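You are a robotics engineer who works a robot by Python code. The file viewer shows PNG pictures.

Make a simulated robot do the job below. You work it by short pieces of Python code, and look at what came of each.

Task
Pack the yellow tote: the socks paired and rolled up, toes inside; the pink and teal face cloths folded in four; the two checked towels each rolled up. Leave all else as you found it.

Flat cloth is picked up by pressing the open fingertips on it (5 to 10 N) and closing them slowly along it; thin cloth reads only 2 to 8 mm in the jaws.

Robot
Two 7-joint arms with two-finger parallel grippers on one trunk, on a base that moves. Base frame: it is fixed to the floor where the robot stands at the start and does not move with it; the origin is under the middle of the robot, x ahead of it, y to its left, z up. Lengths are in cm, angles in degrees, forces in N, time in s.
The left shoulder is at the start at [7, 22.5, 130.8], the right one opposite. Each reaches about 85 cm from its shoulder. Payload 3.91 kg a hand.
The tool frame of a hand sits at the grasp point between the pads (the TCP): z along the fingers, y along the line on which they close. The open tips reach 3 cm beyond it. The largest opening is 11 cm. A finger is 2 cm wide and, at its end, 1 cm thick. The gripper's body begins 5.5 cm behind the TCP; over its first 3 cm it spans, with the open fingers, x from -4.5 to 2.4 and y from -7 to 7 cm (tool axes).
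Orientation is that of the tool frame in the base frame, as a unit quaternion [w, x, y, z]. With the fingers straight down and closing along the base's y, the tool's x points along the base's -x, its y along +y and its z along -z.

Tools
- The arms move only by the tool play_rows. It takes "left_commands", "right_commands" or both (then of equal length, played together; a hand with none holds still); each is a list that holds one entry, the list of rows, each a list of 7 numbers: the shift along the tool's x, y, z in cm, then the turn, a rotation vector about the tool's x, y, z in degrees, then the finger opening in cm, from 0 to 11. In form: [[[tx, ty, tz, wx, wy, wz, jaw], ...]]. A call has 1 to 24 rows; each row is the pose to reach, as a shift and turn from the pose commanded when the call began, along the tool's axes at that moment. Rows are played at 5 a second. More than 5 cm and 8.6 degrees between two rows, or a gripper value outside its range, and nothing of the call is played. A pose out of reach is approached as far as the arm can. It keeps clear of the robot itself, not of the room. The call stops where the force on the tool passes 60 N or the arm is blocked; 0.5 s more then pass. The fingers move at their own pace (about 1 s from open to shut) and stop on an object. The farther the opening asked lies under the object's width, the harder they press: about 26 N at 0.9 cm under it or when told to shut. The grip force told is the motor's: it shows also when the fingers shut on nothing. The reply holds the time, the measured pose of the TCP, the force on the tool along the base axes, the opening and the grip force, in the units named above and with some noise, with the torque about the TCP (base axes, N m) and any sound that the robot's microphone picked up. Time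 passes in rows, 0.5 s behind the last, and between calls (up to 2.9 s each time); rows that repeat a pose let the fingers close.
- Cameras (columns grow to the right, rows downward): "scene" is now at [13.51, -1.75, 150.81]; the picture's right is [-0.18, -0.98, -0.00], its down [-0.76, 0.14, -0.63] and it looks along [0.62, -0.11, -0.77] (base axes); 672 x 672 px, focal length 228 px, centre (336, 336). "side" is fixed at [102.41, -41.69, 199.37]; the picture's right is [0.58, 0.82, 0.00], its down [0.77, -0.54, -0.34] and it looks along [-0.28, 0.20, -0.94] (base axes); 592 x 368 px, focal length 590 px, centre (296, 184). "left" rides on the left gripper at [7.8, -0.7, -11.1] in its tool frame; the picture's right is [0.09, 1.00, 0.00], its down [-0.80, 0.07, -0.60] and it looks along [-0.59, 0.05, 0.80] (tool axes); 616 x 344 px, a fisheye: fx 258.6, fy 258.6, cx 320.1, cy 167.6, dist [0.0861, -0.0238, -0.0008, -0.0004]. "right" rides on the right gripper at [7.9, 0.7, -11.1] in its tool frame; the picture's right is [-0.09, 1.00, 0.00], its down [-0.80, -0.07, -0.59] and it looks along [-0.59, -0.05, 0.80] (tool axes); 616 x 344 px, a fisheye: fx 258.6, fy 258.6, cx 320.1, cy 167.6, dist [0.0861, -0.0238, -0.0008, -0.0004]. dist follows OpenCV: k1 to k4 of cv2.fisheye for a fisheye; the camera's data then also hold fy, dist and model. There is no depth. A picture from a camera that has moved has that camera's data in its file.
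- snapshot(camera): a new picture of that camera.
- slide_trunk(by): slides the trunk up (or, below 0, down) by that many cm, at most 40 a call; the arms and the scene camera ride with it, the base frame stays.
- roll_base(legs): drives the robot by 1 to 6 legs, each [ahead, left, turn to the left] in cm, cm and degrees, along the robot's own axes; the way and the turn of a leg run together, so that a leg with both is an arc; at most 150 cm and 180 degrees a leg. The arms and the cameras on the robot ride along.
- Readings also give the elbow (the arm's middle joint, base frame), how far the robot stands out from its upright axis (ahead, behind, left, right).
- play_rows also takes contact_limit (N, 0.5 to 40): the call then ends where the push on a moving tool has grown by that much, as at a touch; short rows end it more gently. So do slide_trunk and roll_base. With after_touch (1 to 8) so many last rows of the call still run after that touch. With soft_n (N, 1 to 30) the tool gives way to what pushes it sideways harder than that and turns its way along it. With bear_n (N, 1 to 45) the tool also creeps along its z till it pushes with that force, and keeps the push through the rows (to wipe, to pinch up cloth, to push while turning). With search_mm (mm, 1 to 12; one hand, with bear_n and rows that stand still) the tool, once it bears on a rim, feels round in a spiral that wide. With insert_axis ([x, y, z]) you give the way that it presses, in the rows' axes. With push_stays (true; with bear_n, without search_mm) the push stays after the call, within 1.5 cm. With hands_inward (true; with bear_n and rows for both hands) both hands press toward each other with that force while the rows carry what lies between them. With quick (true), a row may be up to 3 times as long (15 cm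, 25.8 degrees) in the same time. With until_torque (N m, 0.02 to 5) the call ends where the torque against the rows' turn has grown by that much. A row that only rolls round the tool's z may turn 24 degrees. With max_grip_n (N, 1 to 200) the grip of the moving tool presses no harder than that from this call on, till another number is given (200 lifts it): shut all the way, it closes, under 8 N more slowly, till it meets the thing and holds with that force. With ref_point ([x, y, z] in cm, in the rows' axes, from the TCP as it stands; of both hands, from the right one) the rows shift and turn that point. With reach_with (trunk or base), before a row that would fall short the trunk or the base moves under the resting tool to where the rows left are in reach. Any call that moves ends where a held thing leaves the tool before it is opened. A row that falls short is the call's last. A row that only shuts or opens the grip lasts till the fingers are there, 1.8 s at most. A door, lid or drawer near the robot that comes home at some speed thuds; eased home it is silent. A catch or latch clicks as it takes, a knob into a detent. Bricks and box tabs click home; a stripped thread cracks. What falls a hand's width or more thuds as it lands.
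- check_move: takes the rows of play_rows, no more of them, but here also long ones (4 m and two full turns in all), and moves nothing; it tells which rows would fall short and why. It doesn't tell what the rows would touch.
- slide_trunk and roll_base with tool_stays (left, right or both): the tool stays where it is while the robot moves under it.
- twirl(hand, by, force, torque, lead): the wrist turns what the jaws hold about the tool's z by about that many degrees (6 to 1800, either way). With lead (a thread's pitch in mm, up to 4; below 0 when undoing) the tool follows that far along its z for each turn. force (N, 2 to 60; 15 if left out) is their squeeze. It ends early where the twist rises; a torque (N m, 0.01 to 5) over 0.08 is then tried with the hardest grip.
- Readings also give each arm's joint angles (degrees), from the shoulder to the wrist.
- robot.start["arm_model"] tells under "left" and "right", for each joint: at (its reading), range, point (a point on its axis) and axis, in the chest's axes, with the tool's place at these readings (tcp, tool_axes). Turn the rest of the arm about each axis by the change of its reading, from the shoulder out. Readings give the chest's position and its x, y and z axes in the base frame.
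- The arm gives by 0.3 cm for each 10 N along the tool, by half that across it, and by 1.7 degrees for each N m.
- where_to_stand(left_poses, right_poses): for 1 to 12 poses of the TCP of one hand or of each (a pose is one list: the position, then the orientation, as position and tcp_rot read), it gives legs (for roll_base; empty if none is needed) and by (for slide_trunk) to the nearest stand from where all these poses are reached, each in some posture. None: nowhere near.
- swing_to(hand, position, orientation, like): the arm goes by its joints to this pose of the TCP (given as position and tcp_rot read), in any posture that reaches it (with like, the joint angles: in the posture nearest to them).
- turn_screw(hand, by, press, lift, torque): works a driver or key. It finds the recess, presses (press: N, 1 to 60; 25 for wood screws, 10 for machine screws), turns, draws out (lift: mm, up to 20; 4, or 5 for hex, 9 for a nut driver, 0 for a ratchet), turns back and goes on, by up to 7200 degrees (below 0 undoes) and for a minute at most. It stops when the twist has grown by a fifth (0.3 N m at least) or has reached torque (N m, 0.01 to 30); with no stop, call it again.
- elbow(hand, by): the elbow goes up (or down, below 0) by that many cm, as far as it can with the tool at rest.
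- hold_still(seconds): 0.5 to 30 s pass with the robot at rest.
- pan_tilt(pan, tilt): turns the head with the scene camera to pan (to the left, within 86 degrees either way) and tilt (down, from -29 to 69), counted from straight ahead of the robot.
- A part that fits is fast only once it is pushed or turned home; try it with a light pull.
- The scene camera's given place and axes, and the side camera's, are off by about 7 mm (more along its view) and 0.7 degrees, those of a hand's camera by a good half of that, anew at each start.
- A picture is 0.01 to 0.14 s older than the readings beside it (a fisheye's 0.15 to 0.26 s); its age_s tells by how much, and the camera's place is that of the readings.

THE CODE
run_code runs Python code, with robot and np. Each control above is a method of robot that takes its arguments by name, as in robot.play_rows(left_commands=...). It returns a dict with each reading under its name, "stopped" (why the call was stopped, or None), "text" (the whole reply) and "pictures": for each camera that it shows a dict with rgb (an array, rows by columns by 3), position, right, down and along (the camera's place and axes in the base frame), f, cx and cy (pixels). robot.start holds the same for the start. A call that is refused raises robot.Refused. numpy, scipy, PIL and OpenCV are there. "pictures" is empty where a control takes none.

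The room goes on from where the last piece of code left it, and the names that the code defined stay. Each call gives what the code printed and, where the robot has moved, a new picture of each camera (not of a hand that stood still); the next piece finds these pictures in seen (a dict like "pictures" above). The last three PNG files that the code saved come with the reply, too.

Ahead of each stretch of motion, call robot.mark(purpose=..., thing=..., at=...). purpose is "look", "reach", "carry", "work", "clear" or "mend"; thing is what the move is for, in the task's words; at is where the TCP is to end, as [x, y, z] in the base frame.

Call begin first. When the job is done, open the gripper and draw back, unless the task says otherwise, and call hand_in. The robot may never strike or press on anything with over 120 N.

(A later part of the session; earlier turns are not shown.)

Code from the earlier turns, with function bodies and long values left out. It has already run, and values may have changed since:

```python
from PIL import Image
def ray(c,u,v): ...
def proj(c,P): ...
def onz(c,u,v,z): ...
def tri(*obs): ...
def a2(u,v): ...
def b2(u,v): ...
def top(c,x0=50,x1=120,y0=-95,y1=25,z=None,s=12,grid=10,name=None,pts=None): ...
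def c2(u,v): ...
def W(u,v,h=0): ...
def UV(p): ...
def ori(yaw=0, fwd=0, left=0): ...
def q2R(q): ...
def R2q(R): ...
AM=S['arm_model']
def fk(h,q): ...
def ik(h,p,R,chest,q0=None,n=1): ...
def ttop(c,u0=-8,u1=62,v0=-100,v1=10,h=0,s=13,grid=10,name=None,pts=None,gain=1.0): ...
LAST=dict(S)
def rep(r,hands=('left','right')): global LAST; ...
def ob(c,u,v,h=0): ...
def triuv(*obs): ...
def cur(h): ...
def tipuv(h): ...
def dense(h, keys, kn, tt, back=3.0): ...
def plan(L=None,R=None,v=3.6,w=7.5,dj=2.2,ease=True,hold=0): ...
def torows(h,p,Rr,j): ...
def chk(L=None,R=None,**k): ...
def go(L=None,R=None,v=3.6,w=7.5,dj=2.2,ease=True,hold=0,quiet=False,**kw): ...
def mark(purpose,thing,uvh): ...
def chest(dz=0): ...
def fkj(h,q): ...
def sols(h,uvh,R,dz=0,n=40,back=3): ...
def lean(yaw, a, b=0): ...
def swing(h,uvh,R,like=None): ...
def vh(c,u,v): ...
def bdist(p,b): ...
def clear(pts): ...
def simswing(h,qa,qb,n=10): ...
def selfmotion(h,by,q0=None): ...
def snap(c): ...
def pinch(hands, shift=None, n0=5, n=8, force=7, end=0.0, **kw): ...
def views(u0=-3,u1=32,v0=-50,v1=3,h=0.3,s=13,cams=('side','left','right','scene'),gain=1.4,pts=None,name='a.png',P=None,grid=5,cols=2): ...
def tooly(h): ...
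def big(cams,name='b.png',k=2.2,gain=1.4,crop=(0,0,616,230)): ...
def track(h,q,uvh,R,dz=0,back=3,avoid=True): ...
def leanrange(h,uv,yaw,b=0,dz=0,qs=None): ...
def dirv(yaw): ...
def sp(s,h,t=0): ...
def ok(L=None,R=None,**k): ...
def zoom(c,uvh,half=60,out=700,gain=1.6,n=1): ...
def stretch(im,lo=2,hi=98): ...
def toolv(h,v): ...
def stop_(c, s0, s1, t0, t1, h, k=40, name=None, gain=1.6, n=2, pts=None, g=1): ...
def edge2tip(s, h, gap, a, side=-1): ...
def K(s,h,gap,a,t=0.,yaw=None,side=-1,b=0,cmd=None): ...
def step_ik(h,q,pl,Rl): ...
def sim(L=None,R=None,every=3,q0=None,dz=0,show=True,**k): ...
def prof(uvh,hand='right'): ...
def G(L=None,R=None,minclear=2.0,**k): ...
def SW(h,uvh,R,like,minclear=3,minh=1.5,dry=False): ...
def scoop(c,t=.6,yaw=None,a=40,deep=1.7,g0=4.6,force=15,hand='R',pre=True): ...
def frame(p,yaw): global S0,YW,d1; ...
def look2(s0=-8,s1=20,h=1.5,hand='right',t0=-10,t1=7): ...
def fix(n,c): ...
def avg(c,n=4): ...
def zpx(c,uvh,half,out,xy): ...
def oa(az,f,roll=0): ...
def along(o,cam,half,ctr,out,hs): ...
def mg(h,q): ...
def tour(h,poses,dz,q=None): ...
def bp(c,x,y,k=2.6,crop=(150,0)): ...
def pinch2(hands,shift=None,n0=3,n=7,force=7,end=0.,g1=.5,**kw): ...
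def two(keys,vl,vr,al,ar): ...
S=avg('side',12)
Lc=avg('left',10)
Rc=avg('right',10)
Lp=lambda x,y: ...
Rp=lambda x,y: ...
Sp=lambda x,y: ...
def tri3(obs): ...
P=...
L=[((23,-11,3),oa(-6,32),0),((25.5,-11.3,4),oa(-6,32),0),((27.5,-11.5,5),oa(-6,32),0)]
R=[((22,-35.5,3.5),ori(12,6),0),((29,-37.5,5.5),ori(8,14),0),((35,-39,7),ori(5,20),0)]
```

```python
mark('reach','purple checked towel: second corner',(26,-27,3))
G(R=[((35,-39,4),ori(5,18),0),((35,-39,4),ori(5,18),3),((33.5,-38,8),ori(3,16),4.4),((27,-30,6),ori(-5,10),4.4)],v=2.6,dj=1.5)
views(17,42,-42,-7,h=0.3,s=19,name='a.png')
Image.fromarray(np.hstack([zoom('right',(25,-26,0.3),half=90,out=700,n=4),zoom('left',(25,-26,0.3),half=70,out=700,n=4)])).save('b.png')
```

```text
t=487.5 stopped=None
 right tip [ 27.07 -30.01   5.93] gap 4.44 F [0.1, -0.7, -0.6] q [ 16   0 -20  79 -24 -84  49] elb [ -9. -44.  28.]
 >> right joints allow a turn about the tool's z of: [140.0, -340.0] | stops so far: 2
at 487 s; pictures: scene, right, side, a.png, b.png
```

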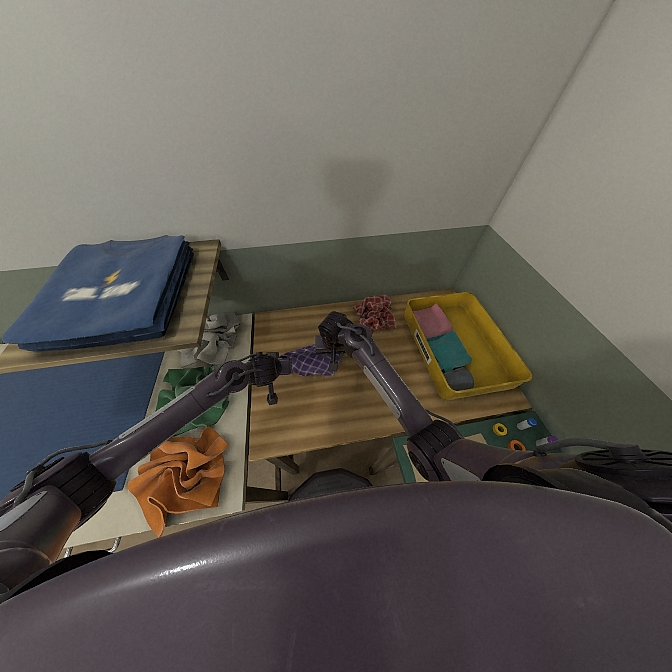

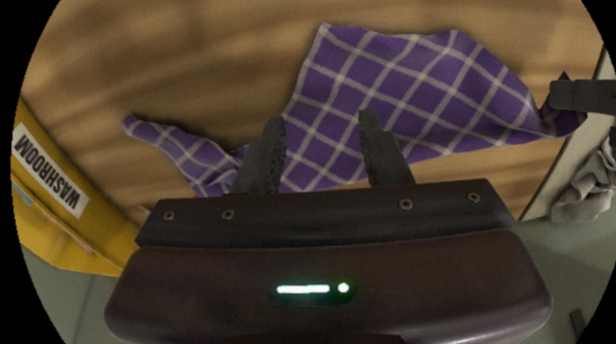

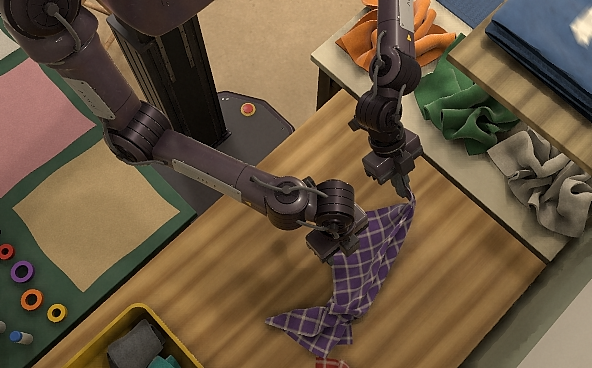

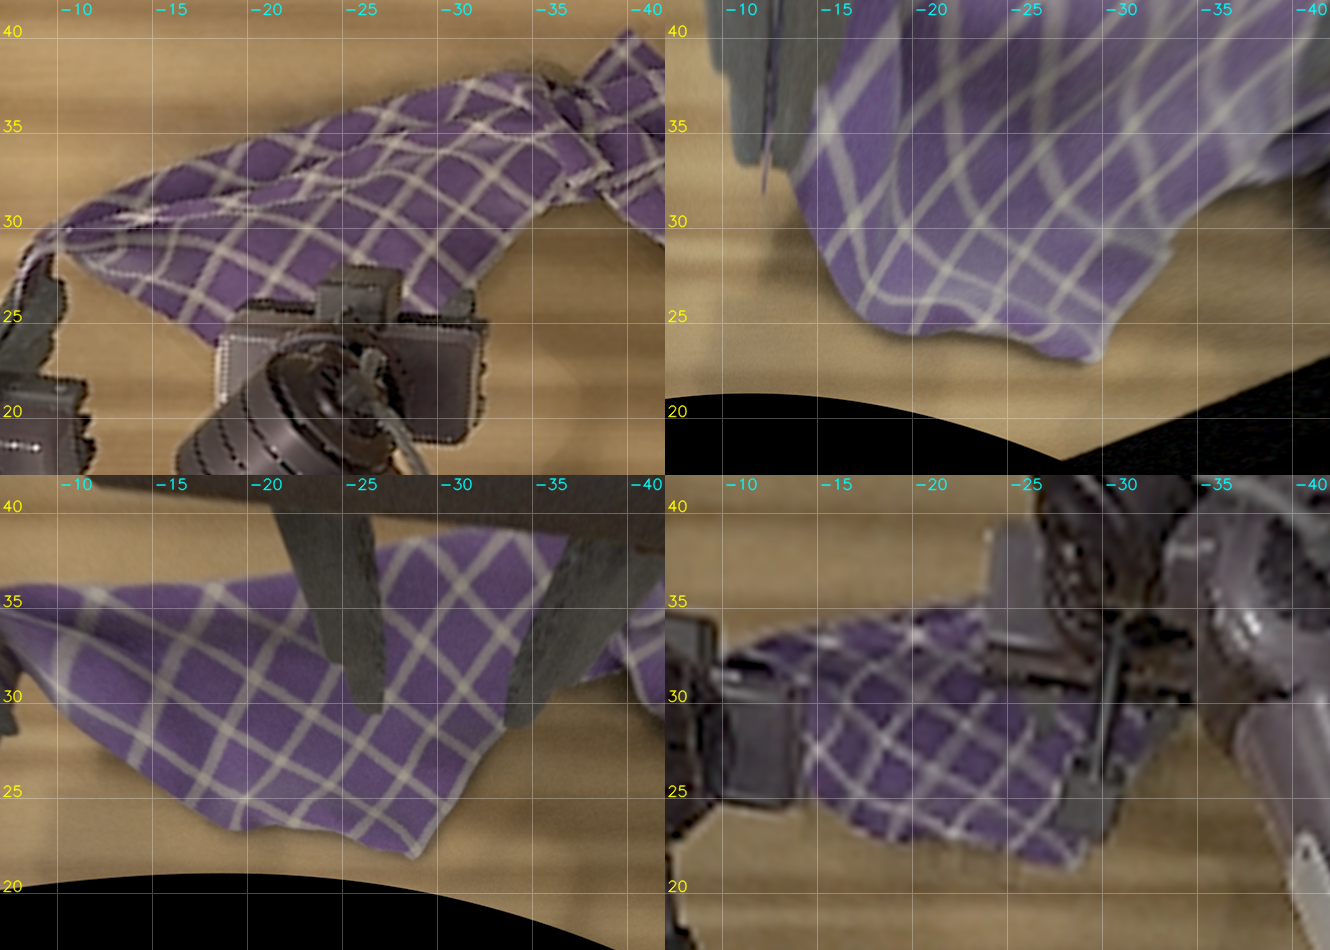

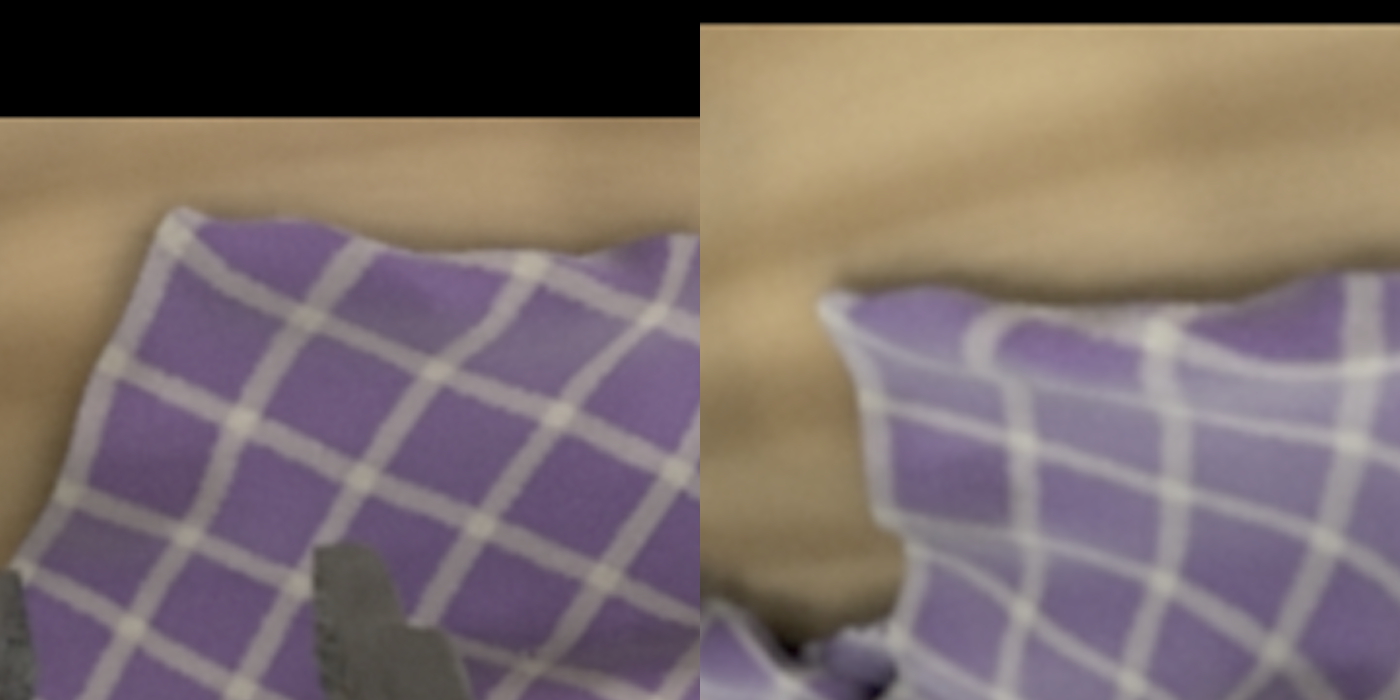

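```python
G(R=[((24.2,-26.2,2.4),ori(-8,0),4.0),((24.1,-26.0,.95),ori(-8,0),4.0)],v=2.2,quiet=True)
r=pinch2(['right'],n0=3,n=8,force=8)
Image.fromarray(np.hstack([zoom('right',(24,-26,0.3),half=90,out=700,n=2),zoom('left',(24,-26,0.3),half=70,out=700,n=2)])).save('b.png')
```

```text
t=498.9 stopped=None
 right tip [ 24.24 -25.93   0.29] gap 0.64 F [-1.1, -1.1, 8.0] q [ 20  -5 -22  63 -20 -82  50] elb [ -8. -41.  28.]
 >> right joints allow a turn about the tool's z of: [40.0, -350.0] | stops so far: 2
at 499 s; pictures: scene, right, side, b.png
```

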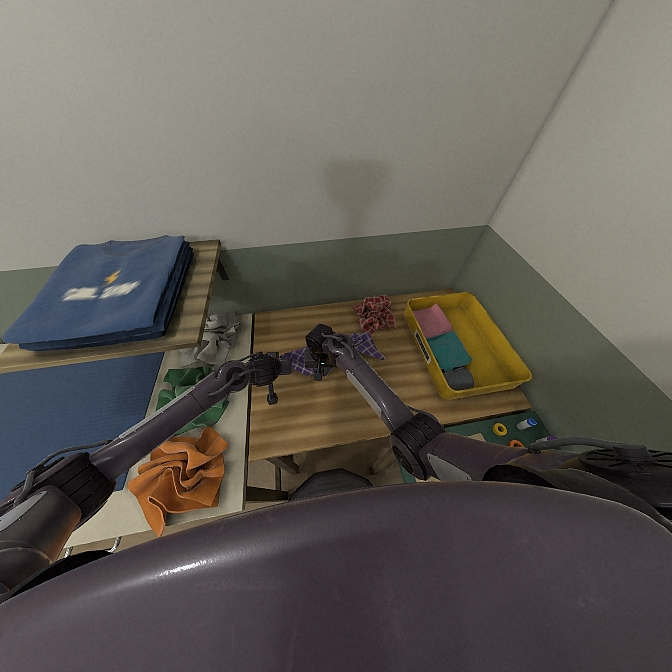

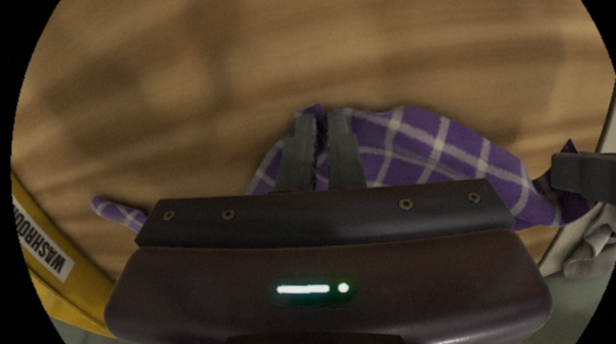

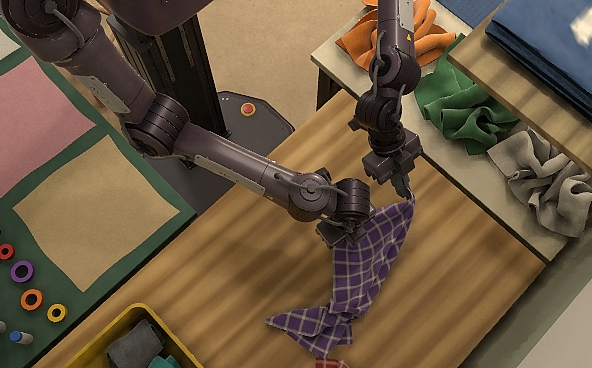

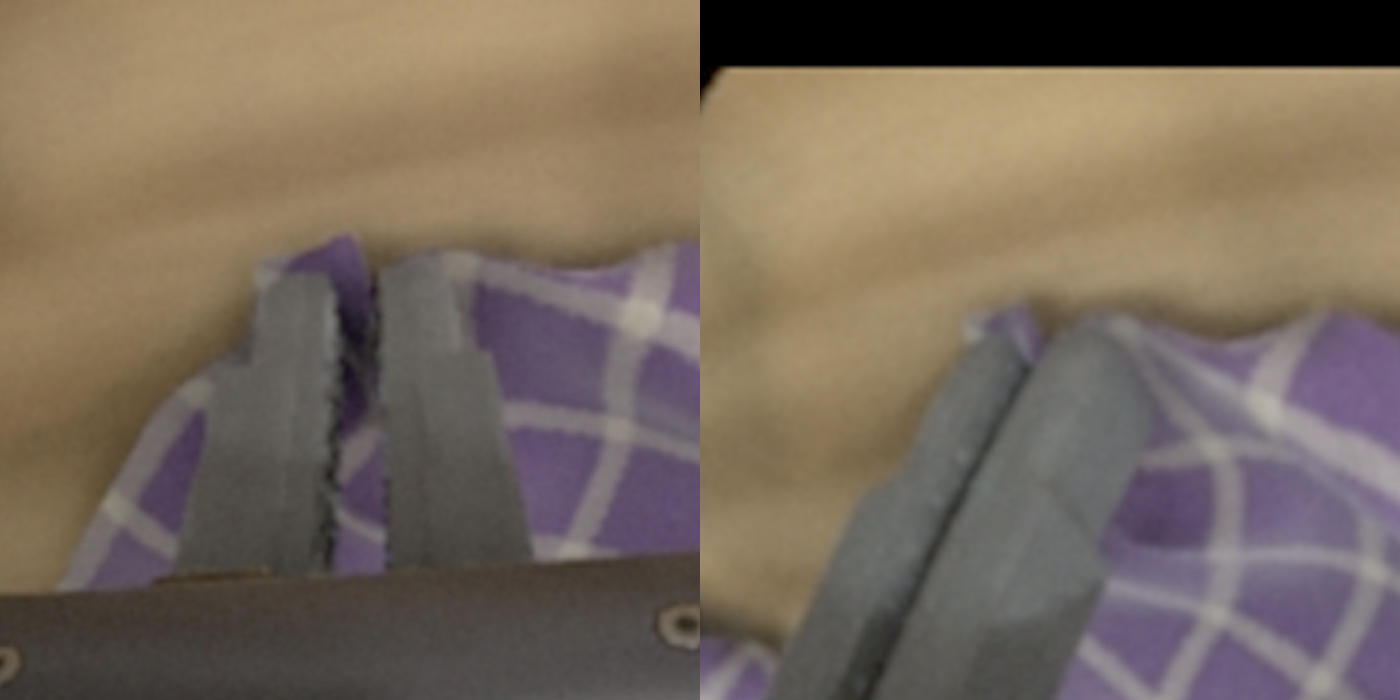

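```python
L=[((23,-14,8),oa(-6,34),0),((20,-16,17),oa(-6,42),0),((22,-17,32),oa(-8,58),0),((30,-17,44),oa(-10,70),0),((38,-17,49),oa(-12,76),0)]
R=[((22.5,-30,5),oa(-4,14),0),((20,-33.5,14),oa(0,32),0),((22,-34.5,29),oa(3,54),0),((30,-34.5,41),oa(5,70),0),((38,-34.5,46),oa(5,76),0)]
print(ok(L,R,v=3))
sim(L,R,every=3,v=3);
```

```text
20 rows: every row is in reach
l 0 err 0.0 [ 29  35 -63  93 -24 -55  83] elb [-7. 16. 34.] (3.9, 'Lshelf', 3)
l 3 err 0.0 [ 28  39 -67 108 -19 -65  85] elb [-8. 18. 35.] (9.2, 'Lshelf', 3)
l 6 err 0.0 [ 34  43 -72 122 -12 -74  84] elb [-7. 20. 37.] (12.7, 'Lshelf', 3)
l 9 err 0.0 [ 43  46 -74 131 -10 -78  84] elb [-4. 21. 40.] (14.5, 'Lstack', 2)
l 12 err 0.0 [ 42  44 -63 134 -11 -79  78] elb [-4. 20. 40.] (14.0, 'Lstack', 2)
l 15 err 0.0 [ 40  37 -48 129 -16 -74  70] elb [-3. 17. 38.] (11.9, 'Lstack', 2)
l 18 err 0.0 [ 46  33 -44 117 -17 -64  66] elb [-0. 15. 39.] (8.7, 'Lstack', 2)
l 19 err 0.0 [ 48  32 -44 115 -17 -62  65] elb [ 0. 15. 39.] (8.2, 'Lstack', 2)
left worst (3.9, 'Lshelf', 3)
r 0 err 0.0 [ 17  -2 -23  70 -21 -82  50] elb [ -9. -43.  28.] (12.8, 'table', 4)
r 3 err 0.0 [  4  15 -29 101 -20 -79  54] elb [-16. -51.  27.] (14.9, 'Rshelf', 1)
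r 6 err 0.0 [  4  34 -39 121 -11 -75  60] elb [-16. -61.  31.] (6.0, 'Rshelf', 1)
r 9 err 0.0 [ 16  49 -51 132  -1 -74  65] elb [-13. -66.  37.] (5.8, 'Rshelf', 1)
r 12 err 0.0 [ 29  56 -56 137   4 -72  66] elb [-10. -69.  41.] (8.7, 'Rshelf', 1)
r 15 err 0.0 [ 32  51 -47 132  -1 -68  64] elb [ -8. -67.  40.] (10.6, 'Rshelf', 1)
r 18 err 0.0 [ 39  43 -44 120  -5 -62  61] elb [ -4. -64.  39.] (14.4, 'Rshelf', 0)
r 19 err 0.0 [ 41  42 -44 118  -5 -61  61] elb [ -3. -64.  39.] (15.0, 'Rshelf', 0)
right worst (4.9, 'Rshelf', 1)
at 499 s; pictures: scene, side
```

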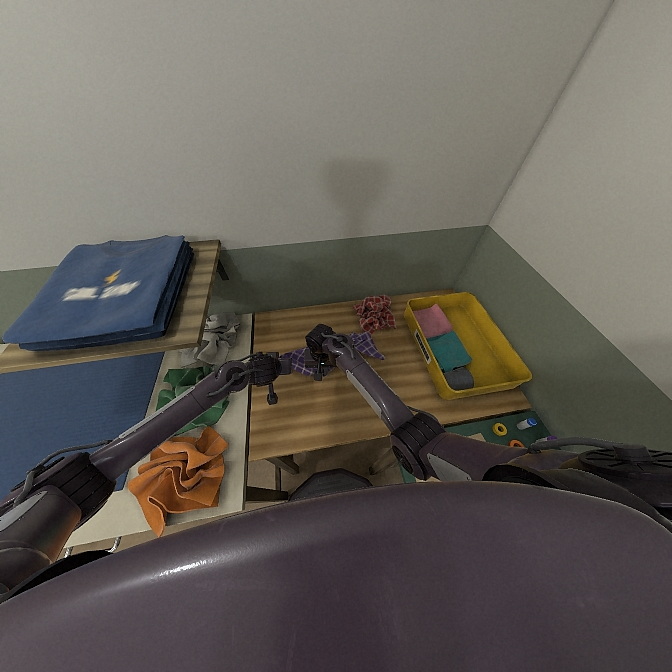

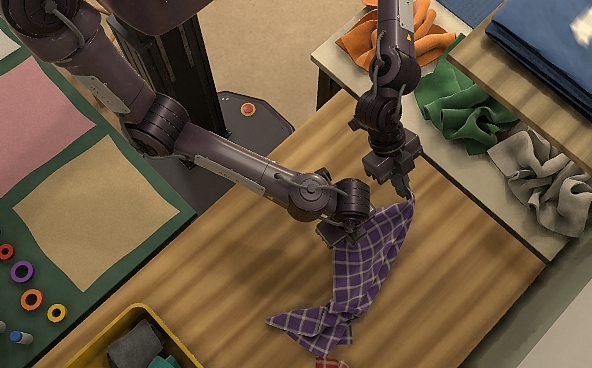

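```python
L=[((25.5,-14.5,8),oa(-7,35),0),((25,-17,17),oa(-8,43),0),((28,-18,32),oa(-10,55),0),((34,-18,44),oa(-12,66),0),((40,-18,49),oa(-12,72),0)]
R=[((25,-30,5),oa(-4,14),0),((25,-33.8,14),oa(0,30),0),((28,-35.3,29),oa(3,50),0),((34,-35.3,41),oa(5,64),0),((40,-35.3,46),oa(5,70),0)]
print(ok(L,R,v=3))
print(sim(L,R,every=30,v=3))
mark('carry','purple checked towel: lift by its short edge to open it',(28,-35.3,29))
G(L[:3],R[:3],v=3)
Image.fromarray(np.vstack([snap('right')['rgb'],snap('left')['rgb']])).resize((1232,1376),Image.BICUBIC).save('c.png')
Image.fromarray(np.hstack([zoom('side',(28,-26,15),half=110,out=700,n=2),zoom('scene',(28,-26,15),half=80,out=700,n=2)])).save('b.png')
```

```text
19 rows: every row is in reach
l 0 err 0.0 [ 30  34 -63  92 -24 -54  82] elb [-6. 16. 34.] (3.7, 'Lshelf', 3)
l 18 err 0.0 [ 51  26 -41 108 -29 -64  70] elb [ 2. 12. 40.] (7.3, 'Lstack', 2)
left worst (3.7, 'Lshelf', 3)
r 0 err 0.0 [ 18  -2 -23  69 -20 -82  50] elb [ -9. -43.  28.] (12.8, 'table', 4)
r 18 err 0.0 [ 32  24 -23 113 -17 -66  47] elb [ -3. -56.  34.] (17.5, 'Rshelf', 0)
right worst (9.6, 'Rshelf', 1)
{'left': (array([ 50.50003465,  26.22613647, -40.57294857, 108.02748284,
       -28.86344681, -63.61986251,  70.4704851 ]), (3.7, 'Lshelf', 3), np.float64(0.0)), 'right': (array([ 32.19292106,  24.09357629, -23.29153946, 113.01784184,
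       -17.20450362, -65.87026725,  47.38175793]), (9.6, 'Rshelf', 1), np.float64(0.0))}
t=501.7 stopped=None
 left tip [ 28.01 -18.25  31.95] gap 0.20 F [0.1, -6.2, -2.0] q [ 30  32 -46 123 -30 -74  78] elb [-5. 15. 34.]
 right tip [ 28.01 -35.44  28.69] gap 0.55 F [0.4, 4.2, 0.7] q [  8  29 -26 125 -16 -74  51] elb [-14. -59.  30.]
 >> left joints allow a turn about the tool's z of: [360.0, -210.0] | right joints allow a turn about the tool's z of: [180.0, -340.0] | stops so far: 2
at 503 s; pictures: scene, right, left, side, c.png, b.png
```

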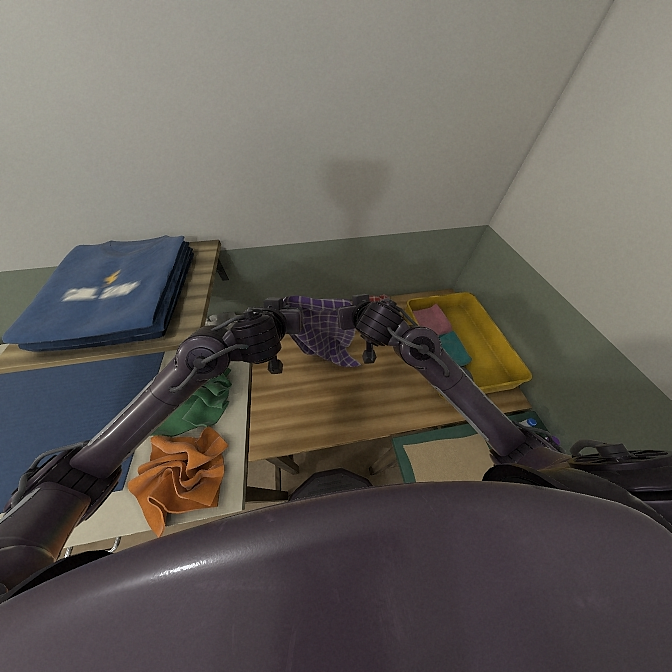

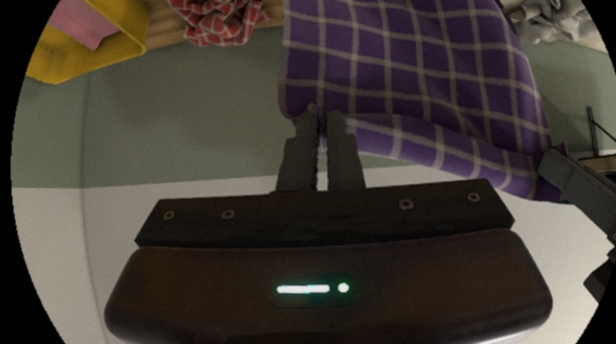

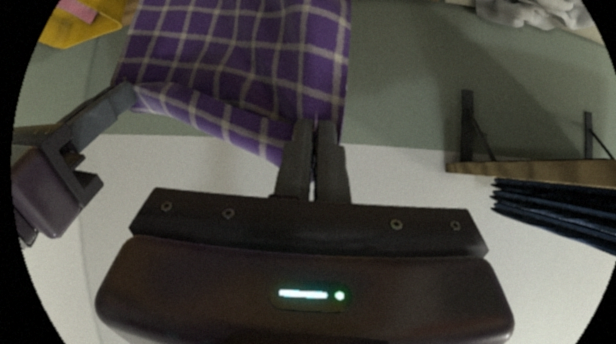

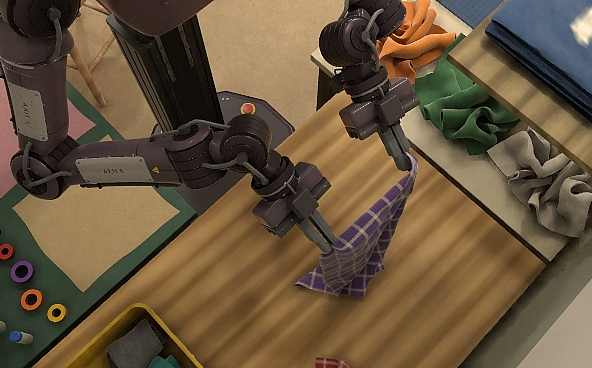

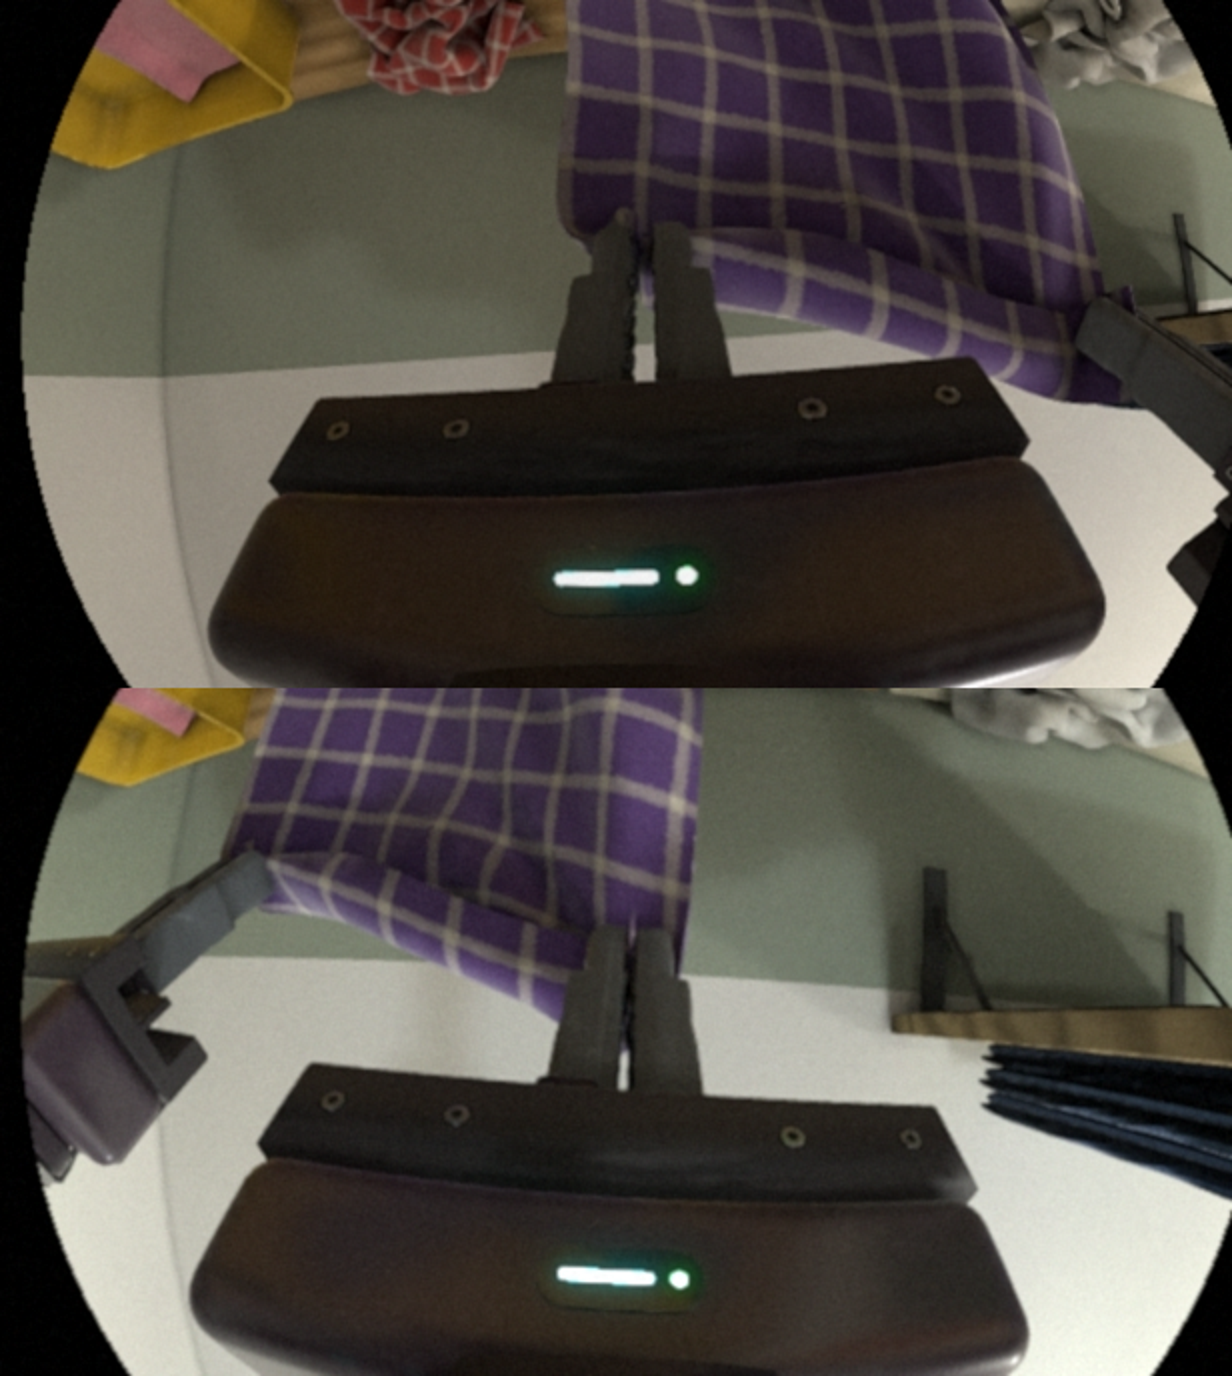

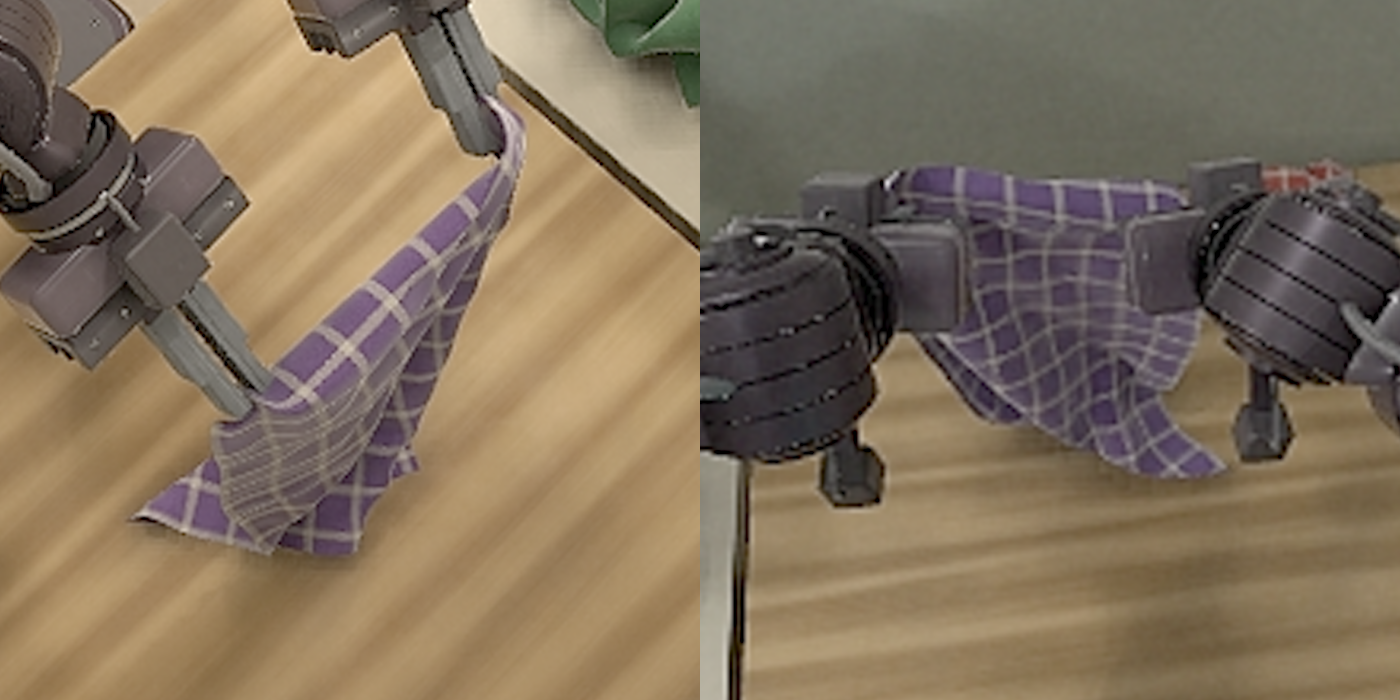

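```python
L=[((34,-18.3,42),oa(-12,64),0),((42,-18.3,46),oa(-12,69),0)]
R=[((34,-35.1,39),oa(5,62),0),((42,-35.1,43),oa(5,67),0)]
mark('carry','purple checked towel: lift by its short edge to open it',(42,-35.1,43))
G(L,R,v=3)
Image.fromarray(np.hstack([zoom('side',(42,-26,20),half=130,out=700,n=2),zoom('scene',(42,-26,18),half=80,out=700,n=2)])).save('b.png')
```

```text
t=505.6 stopped=None
 left tip [ 42.03 -18.14  45.9 ] gap 0.20 F [-0.6, -3.7, 1.0] q [ 50  26 -42 104 -27 -62  70] elb [ 2. 12. 39.]
 right tip [ 42.03 -35.    42.89] gap 0.52 F [-0.9, 1.2, -1.2] q [ 33  23 -25 108 -17 -65  46] elb [ -3. -56.  33.]
 >> left joints allow a turn about the tool's z of: [340.0, -140.0] | right joints allow a turn about the tool's z of: [110.0, -330.0] | stops so far: 2
at 507 s; pictures: scene, right, left, side, b.png
```

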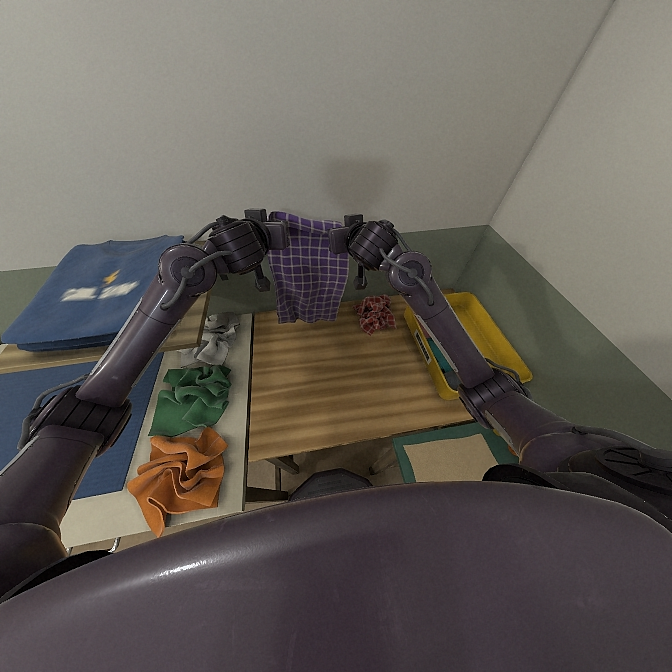

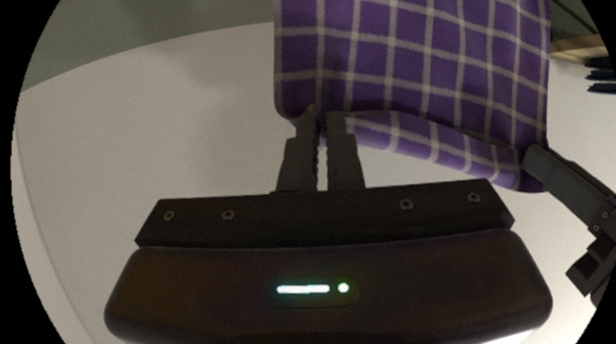

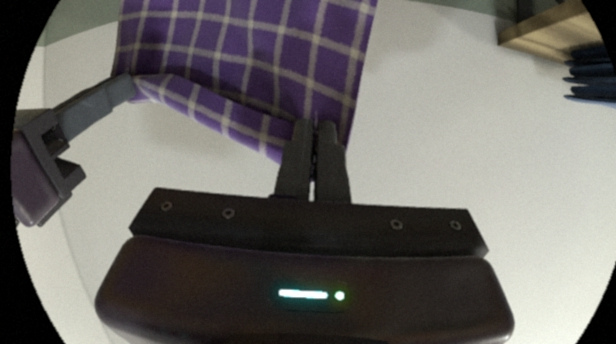

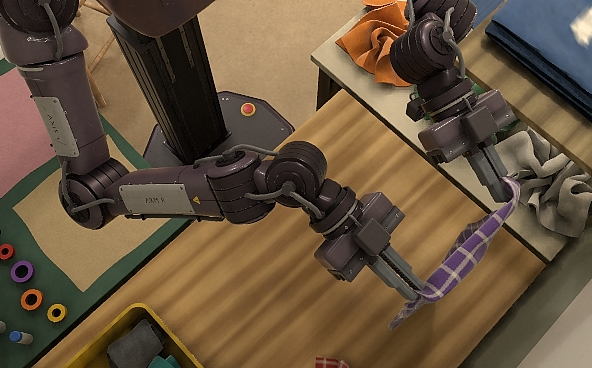

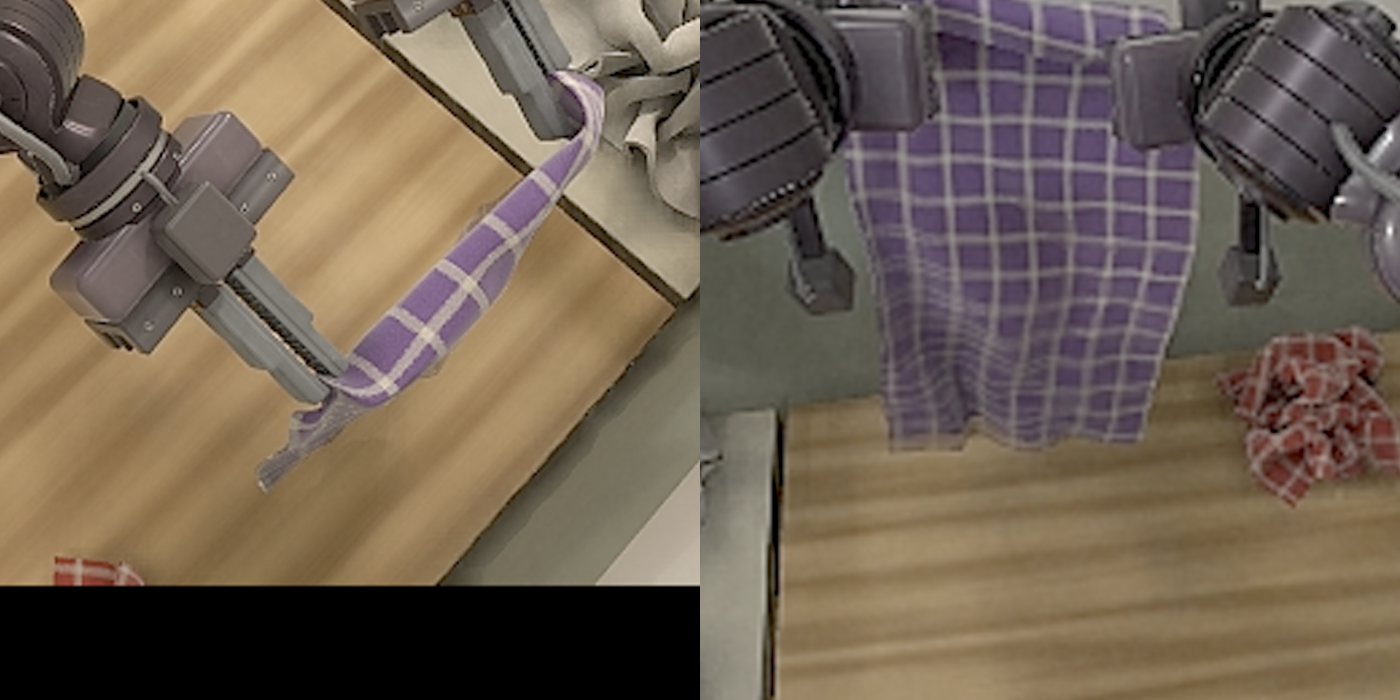

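```python
S=avg('side',3);C=avg('scene',3)
def zp(c,uvh,half,out,xy):
    p=proj(c,W(*uvh));k=out/(2*half);return (p[0]+(xy[0]-out/2)/k,p[1]+(xy[1]-out/2)/k)
print(tri3([(S,zp(S,(42,-26,20),130,700,(265,490))),(C,zp(C,(42,-26,18),80,700,(442,440)))]))
print(tri3([(S,zp(S,(42,-26,20),130,700,(485,207))),(C,zp(C,(42,-26,18),80,700,(190,450)))]))
Image.fromarray(zoom('scene',(42,-26,22),half=70,out=1000,n=6)).save('b.png')
L=[((48,-18.5,43),oa(-13,69),0),((46,-18.5,38),oa(-13,66),0),((35,-18.5,28),oa(-12,56),0),((22,-18.5,16),oa(-10,42),0),((10,-18.5,7),oa(-6,30),0)]
R=[((48,-35.3,40),oa(5,67),0),((46,-35.3,35),oa(5,64),0),((35,-35.3,25),oa(4,52),0),((23,-35.3,13.5),oa(2,34),0),((12,-35.3,5),oa(0,18),0)]
print(ok(L,R,v=2.6));sim(L,R,every=3,v=2.6);
```

```text
(array([ 44.59, -33.34,   2.24]), [0.44, 0.44])
(array([ 41.72, -10.22,  10.01]), [1.75, 1.75])
24 rows: every row is in reach
l 0 err 0.0 [ 52  25 -44 100 -26 -60  68] elb [ 3. 12. 40.] (5.5, 'Lstack', 2)
l 3 err 0.0 [ 54  24 -50  89 -19 -51  65] elb [ 4. 11. 40.] (3.5, 'Lstack', 2)
l 6 err 0.0 [ 48  27 -53  95 -17 -54  66] elb [ 1. 13. 38.] (4.0, 'Lstack', 2)
l 9 err 0.0 [ 41  31 -55 104 -17 -59  69] elb [-2. 14. 36.] (6.6, 'Lstack', 2)
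l 12 err 0.0 [ 35  34 -58 110 -15 -64  71] elb [-4. 16. 35.] (8.0, 'Lshelf', 3)
l 15 err 0.0 [ 31  36 -64 113 -11 -67  72] elb [-6. 17. 35.] (9.9, 'Lshelf', 3)
l 18 err 0.0 [ 28  38 -71 115  -7 -70  74] elb [-8. 17. 34.] (13.3, 'Lshelf', 3)
l 21 err 0.0 [ 26  38 -80 115  -1 -73  77] elb [-8. 17. 34.] (17.2, 'Lshelf', 3)
l 23 err 0.0 [ 25  38 -83 115   1 -74  78] elb [-9. 17. 33.] (16.3, 'table', 4)
left worst (3.3, 'Lstack', 2)
r 0 err 0.0 [ 35  22 -25 104 -17 -63  46] elb [ -2. -55.  34.] (18.6, 'Rshelf', 0)
r 3 err 0.0 [ 38  23 -31  93 -10 -54  44] elb [ -1. -55.  35.] (19.2, 'Rshelf', 0)
r 6 err 0.0 [ 30  25 -32  98  -9 -56  46] elb [ -4. -57.  33.] (16.7, 'Rshelf', 0)
r 9 err 0.0 [ 21  28 -32 107  -9 -61  48] elb [ -8. -58.  31.] (13.4, 'Rshelf', 1)
r 12 err 0.0 [ 13  30 -32 111 -10 -65  50] elb [-12. -59.  30.] (10.4, 'Rshelf', 1)
r 15 err 0.0 [  5  29 -31 113 -13 -68  52] elb [-15. -58.  29.] (8.7, 'Rshelf', 1)
r 18 err 0.0 [ -2  28 -30 114 -15 -71  53] elb [-19. -58.  29.] (7.7, 'Rshelf', 1)
r 21 err 0.0 [ -9  26 -28 113 -18 -73  54] elb [-22. -57.  29.] (7.7, 'Rshelf', 1)
r 23 err 0.0 [-12  25 -28 113 -19 -74  54] elb [-24. -56.  28.] (8.1, 'Rshelf', 1)
right worst (7.6, 'Rshelf', 1)
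at 509 s; pictures: scene, side, b.png
```

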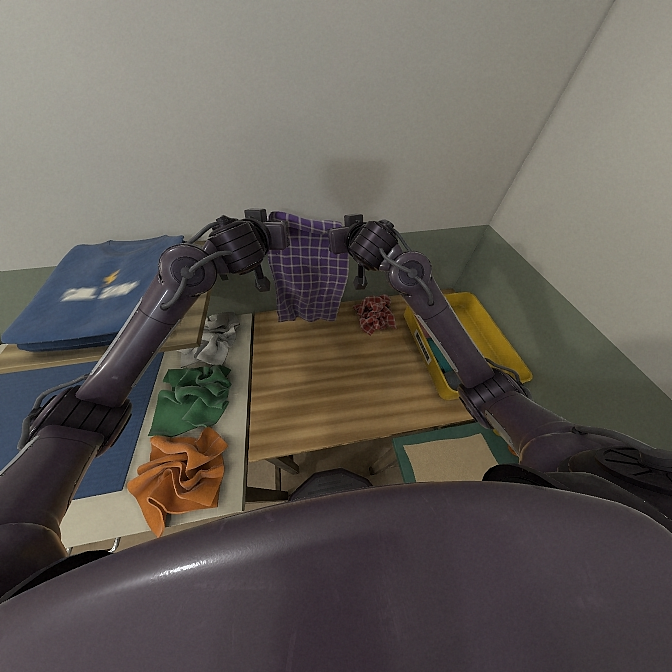

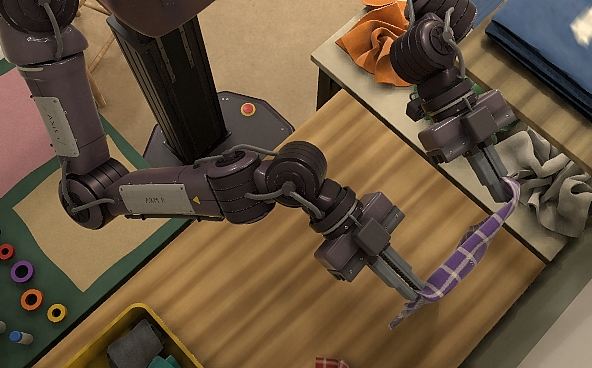

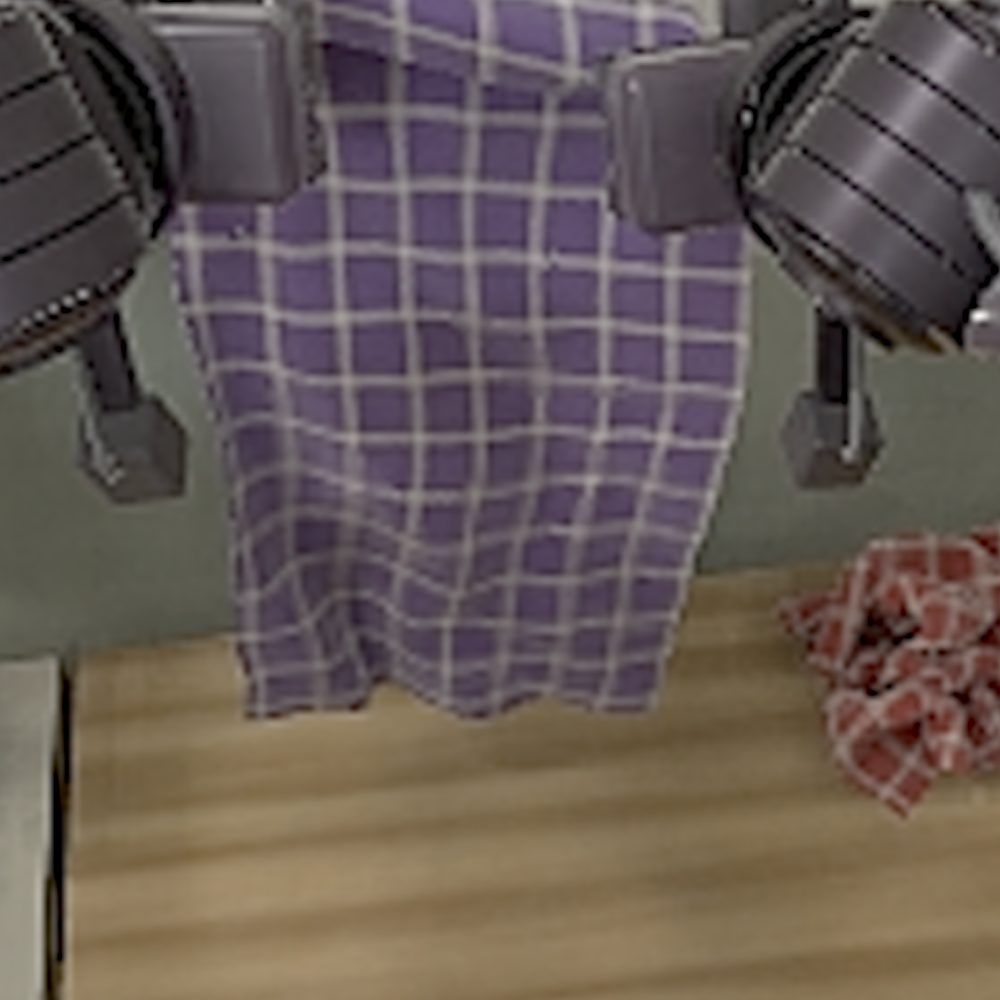

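```python
L=[((43,-19,42),oa(-12,67),0),((41,-19.2,37),oa(-12,63),0),((32,-19,29.5),oa(-12,55),0),((19,-18.6,18),oa(-10,40),0),((8,-18.2,9.5),oa(-6,22),0),((5,-18.2,8),oa(-5,16),0)]
R=[((43,-36,41),oa(5,65),0),((41,-36.2,36),oa(5,61),0),((32,-36,28.5),oa(4,52),0),((19.3,-35.6,17),oa(2,34),0),((8.6,-35.2,8.7),oa(0,15),0),((5.6,-35.2,7.3),oa(0,10),0)]
print(ok(L,R,v=2.6));print(sim(L,R,every=30,v=2.6))
mark('carry','purple checked towel: lay it flat',(5.6,-35.2,7.3))
G(L,R,v=2.6)
views(0,52,-52,-6,h=0.3,s=13,name='a.png')
```

```text
22 rows: every row is in reach
l 0 err 0.0 [ 51  26 -45 101 -25 -60  69] elb [ 3. 12. 40.] (5.7, 'Lstack', 2)
l 21 err 0.0 [ -4  26 -48 119 -26 -85  74] elb [-20.  12.  28.] (18.9, 'table', 4)
left worst (5.0, 'Lstack', 2)
r 0 err 0.0 [ 33  22 -24 106 -18 -63  46] elb [ -3. -55.  33.] (18.2, 'Rshelf', 0)
r 21 err 0.0 [-23  16 -19 122 -24 -85  49] elb [-29. -52.  29.] (11.9, 'Rshelf', 1)
right worst (6.4, 'Rshelf', 1)
{'left': (array([ -3.88808094,  26.15600185, -47.76110258, 118.66819726,
       -25.76260029, -84.6558762 ,  73.5341959 ]), (5.0, 'Lstack', 2), np.float64(0.0)), 'right': (array([-23.45560908,  15.63381435, -18.70865664, 121.95958285,
       -24.36376266, -84.92311195,  48.6342351 ]), (6.4, 'Rshelf', 1), np.float64(0.0))}
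t=514.7 stopped=None
 left tip [  4.96 -17.97   8.14] gap 0.20 F [0.4, -1.1, 0.7] q [ -4  27 -48 119 -23 -85  71] elb [-21.  12.  28.]
 right tip [  5.58 -34.95   7.33] gap 0.52 F [-0.9, -0.7, -0.4] q [-23  16 -20 122 -21 -85  46] elb [-29. -52.  28.]
 >> left joints allow a turn about the tool's z of: [290.0, -190.0] | right joints allow a turn about the tool's z of: [200.0, -270.0] | stops so far: 2
at 515 s; pictures: scene, right, left, side, a.png
```

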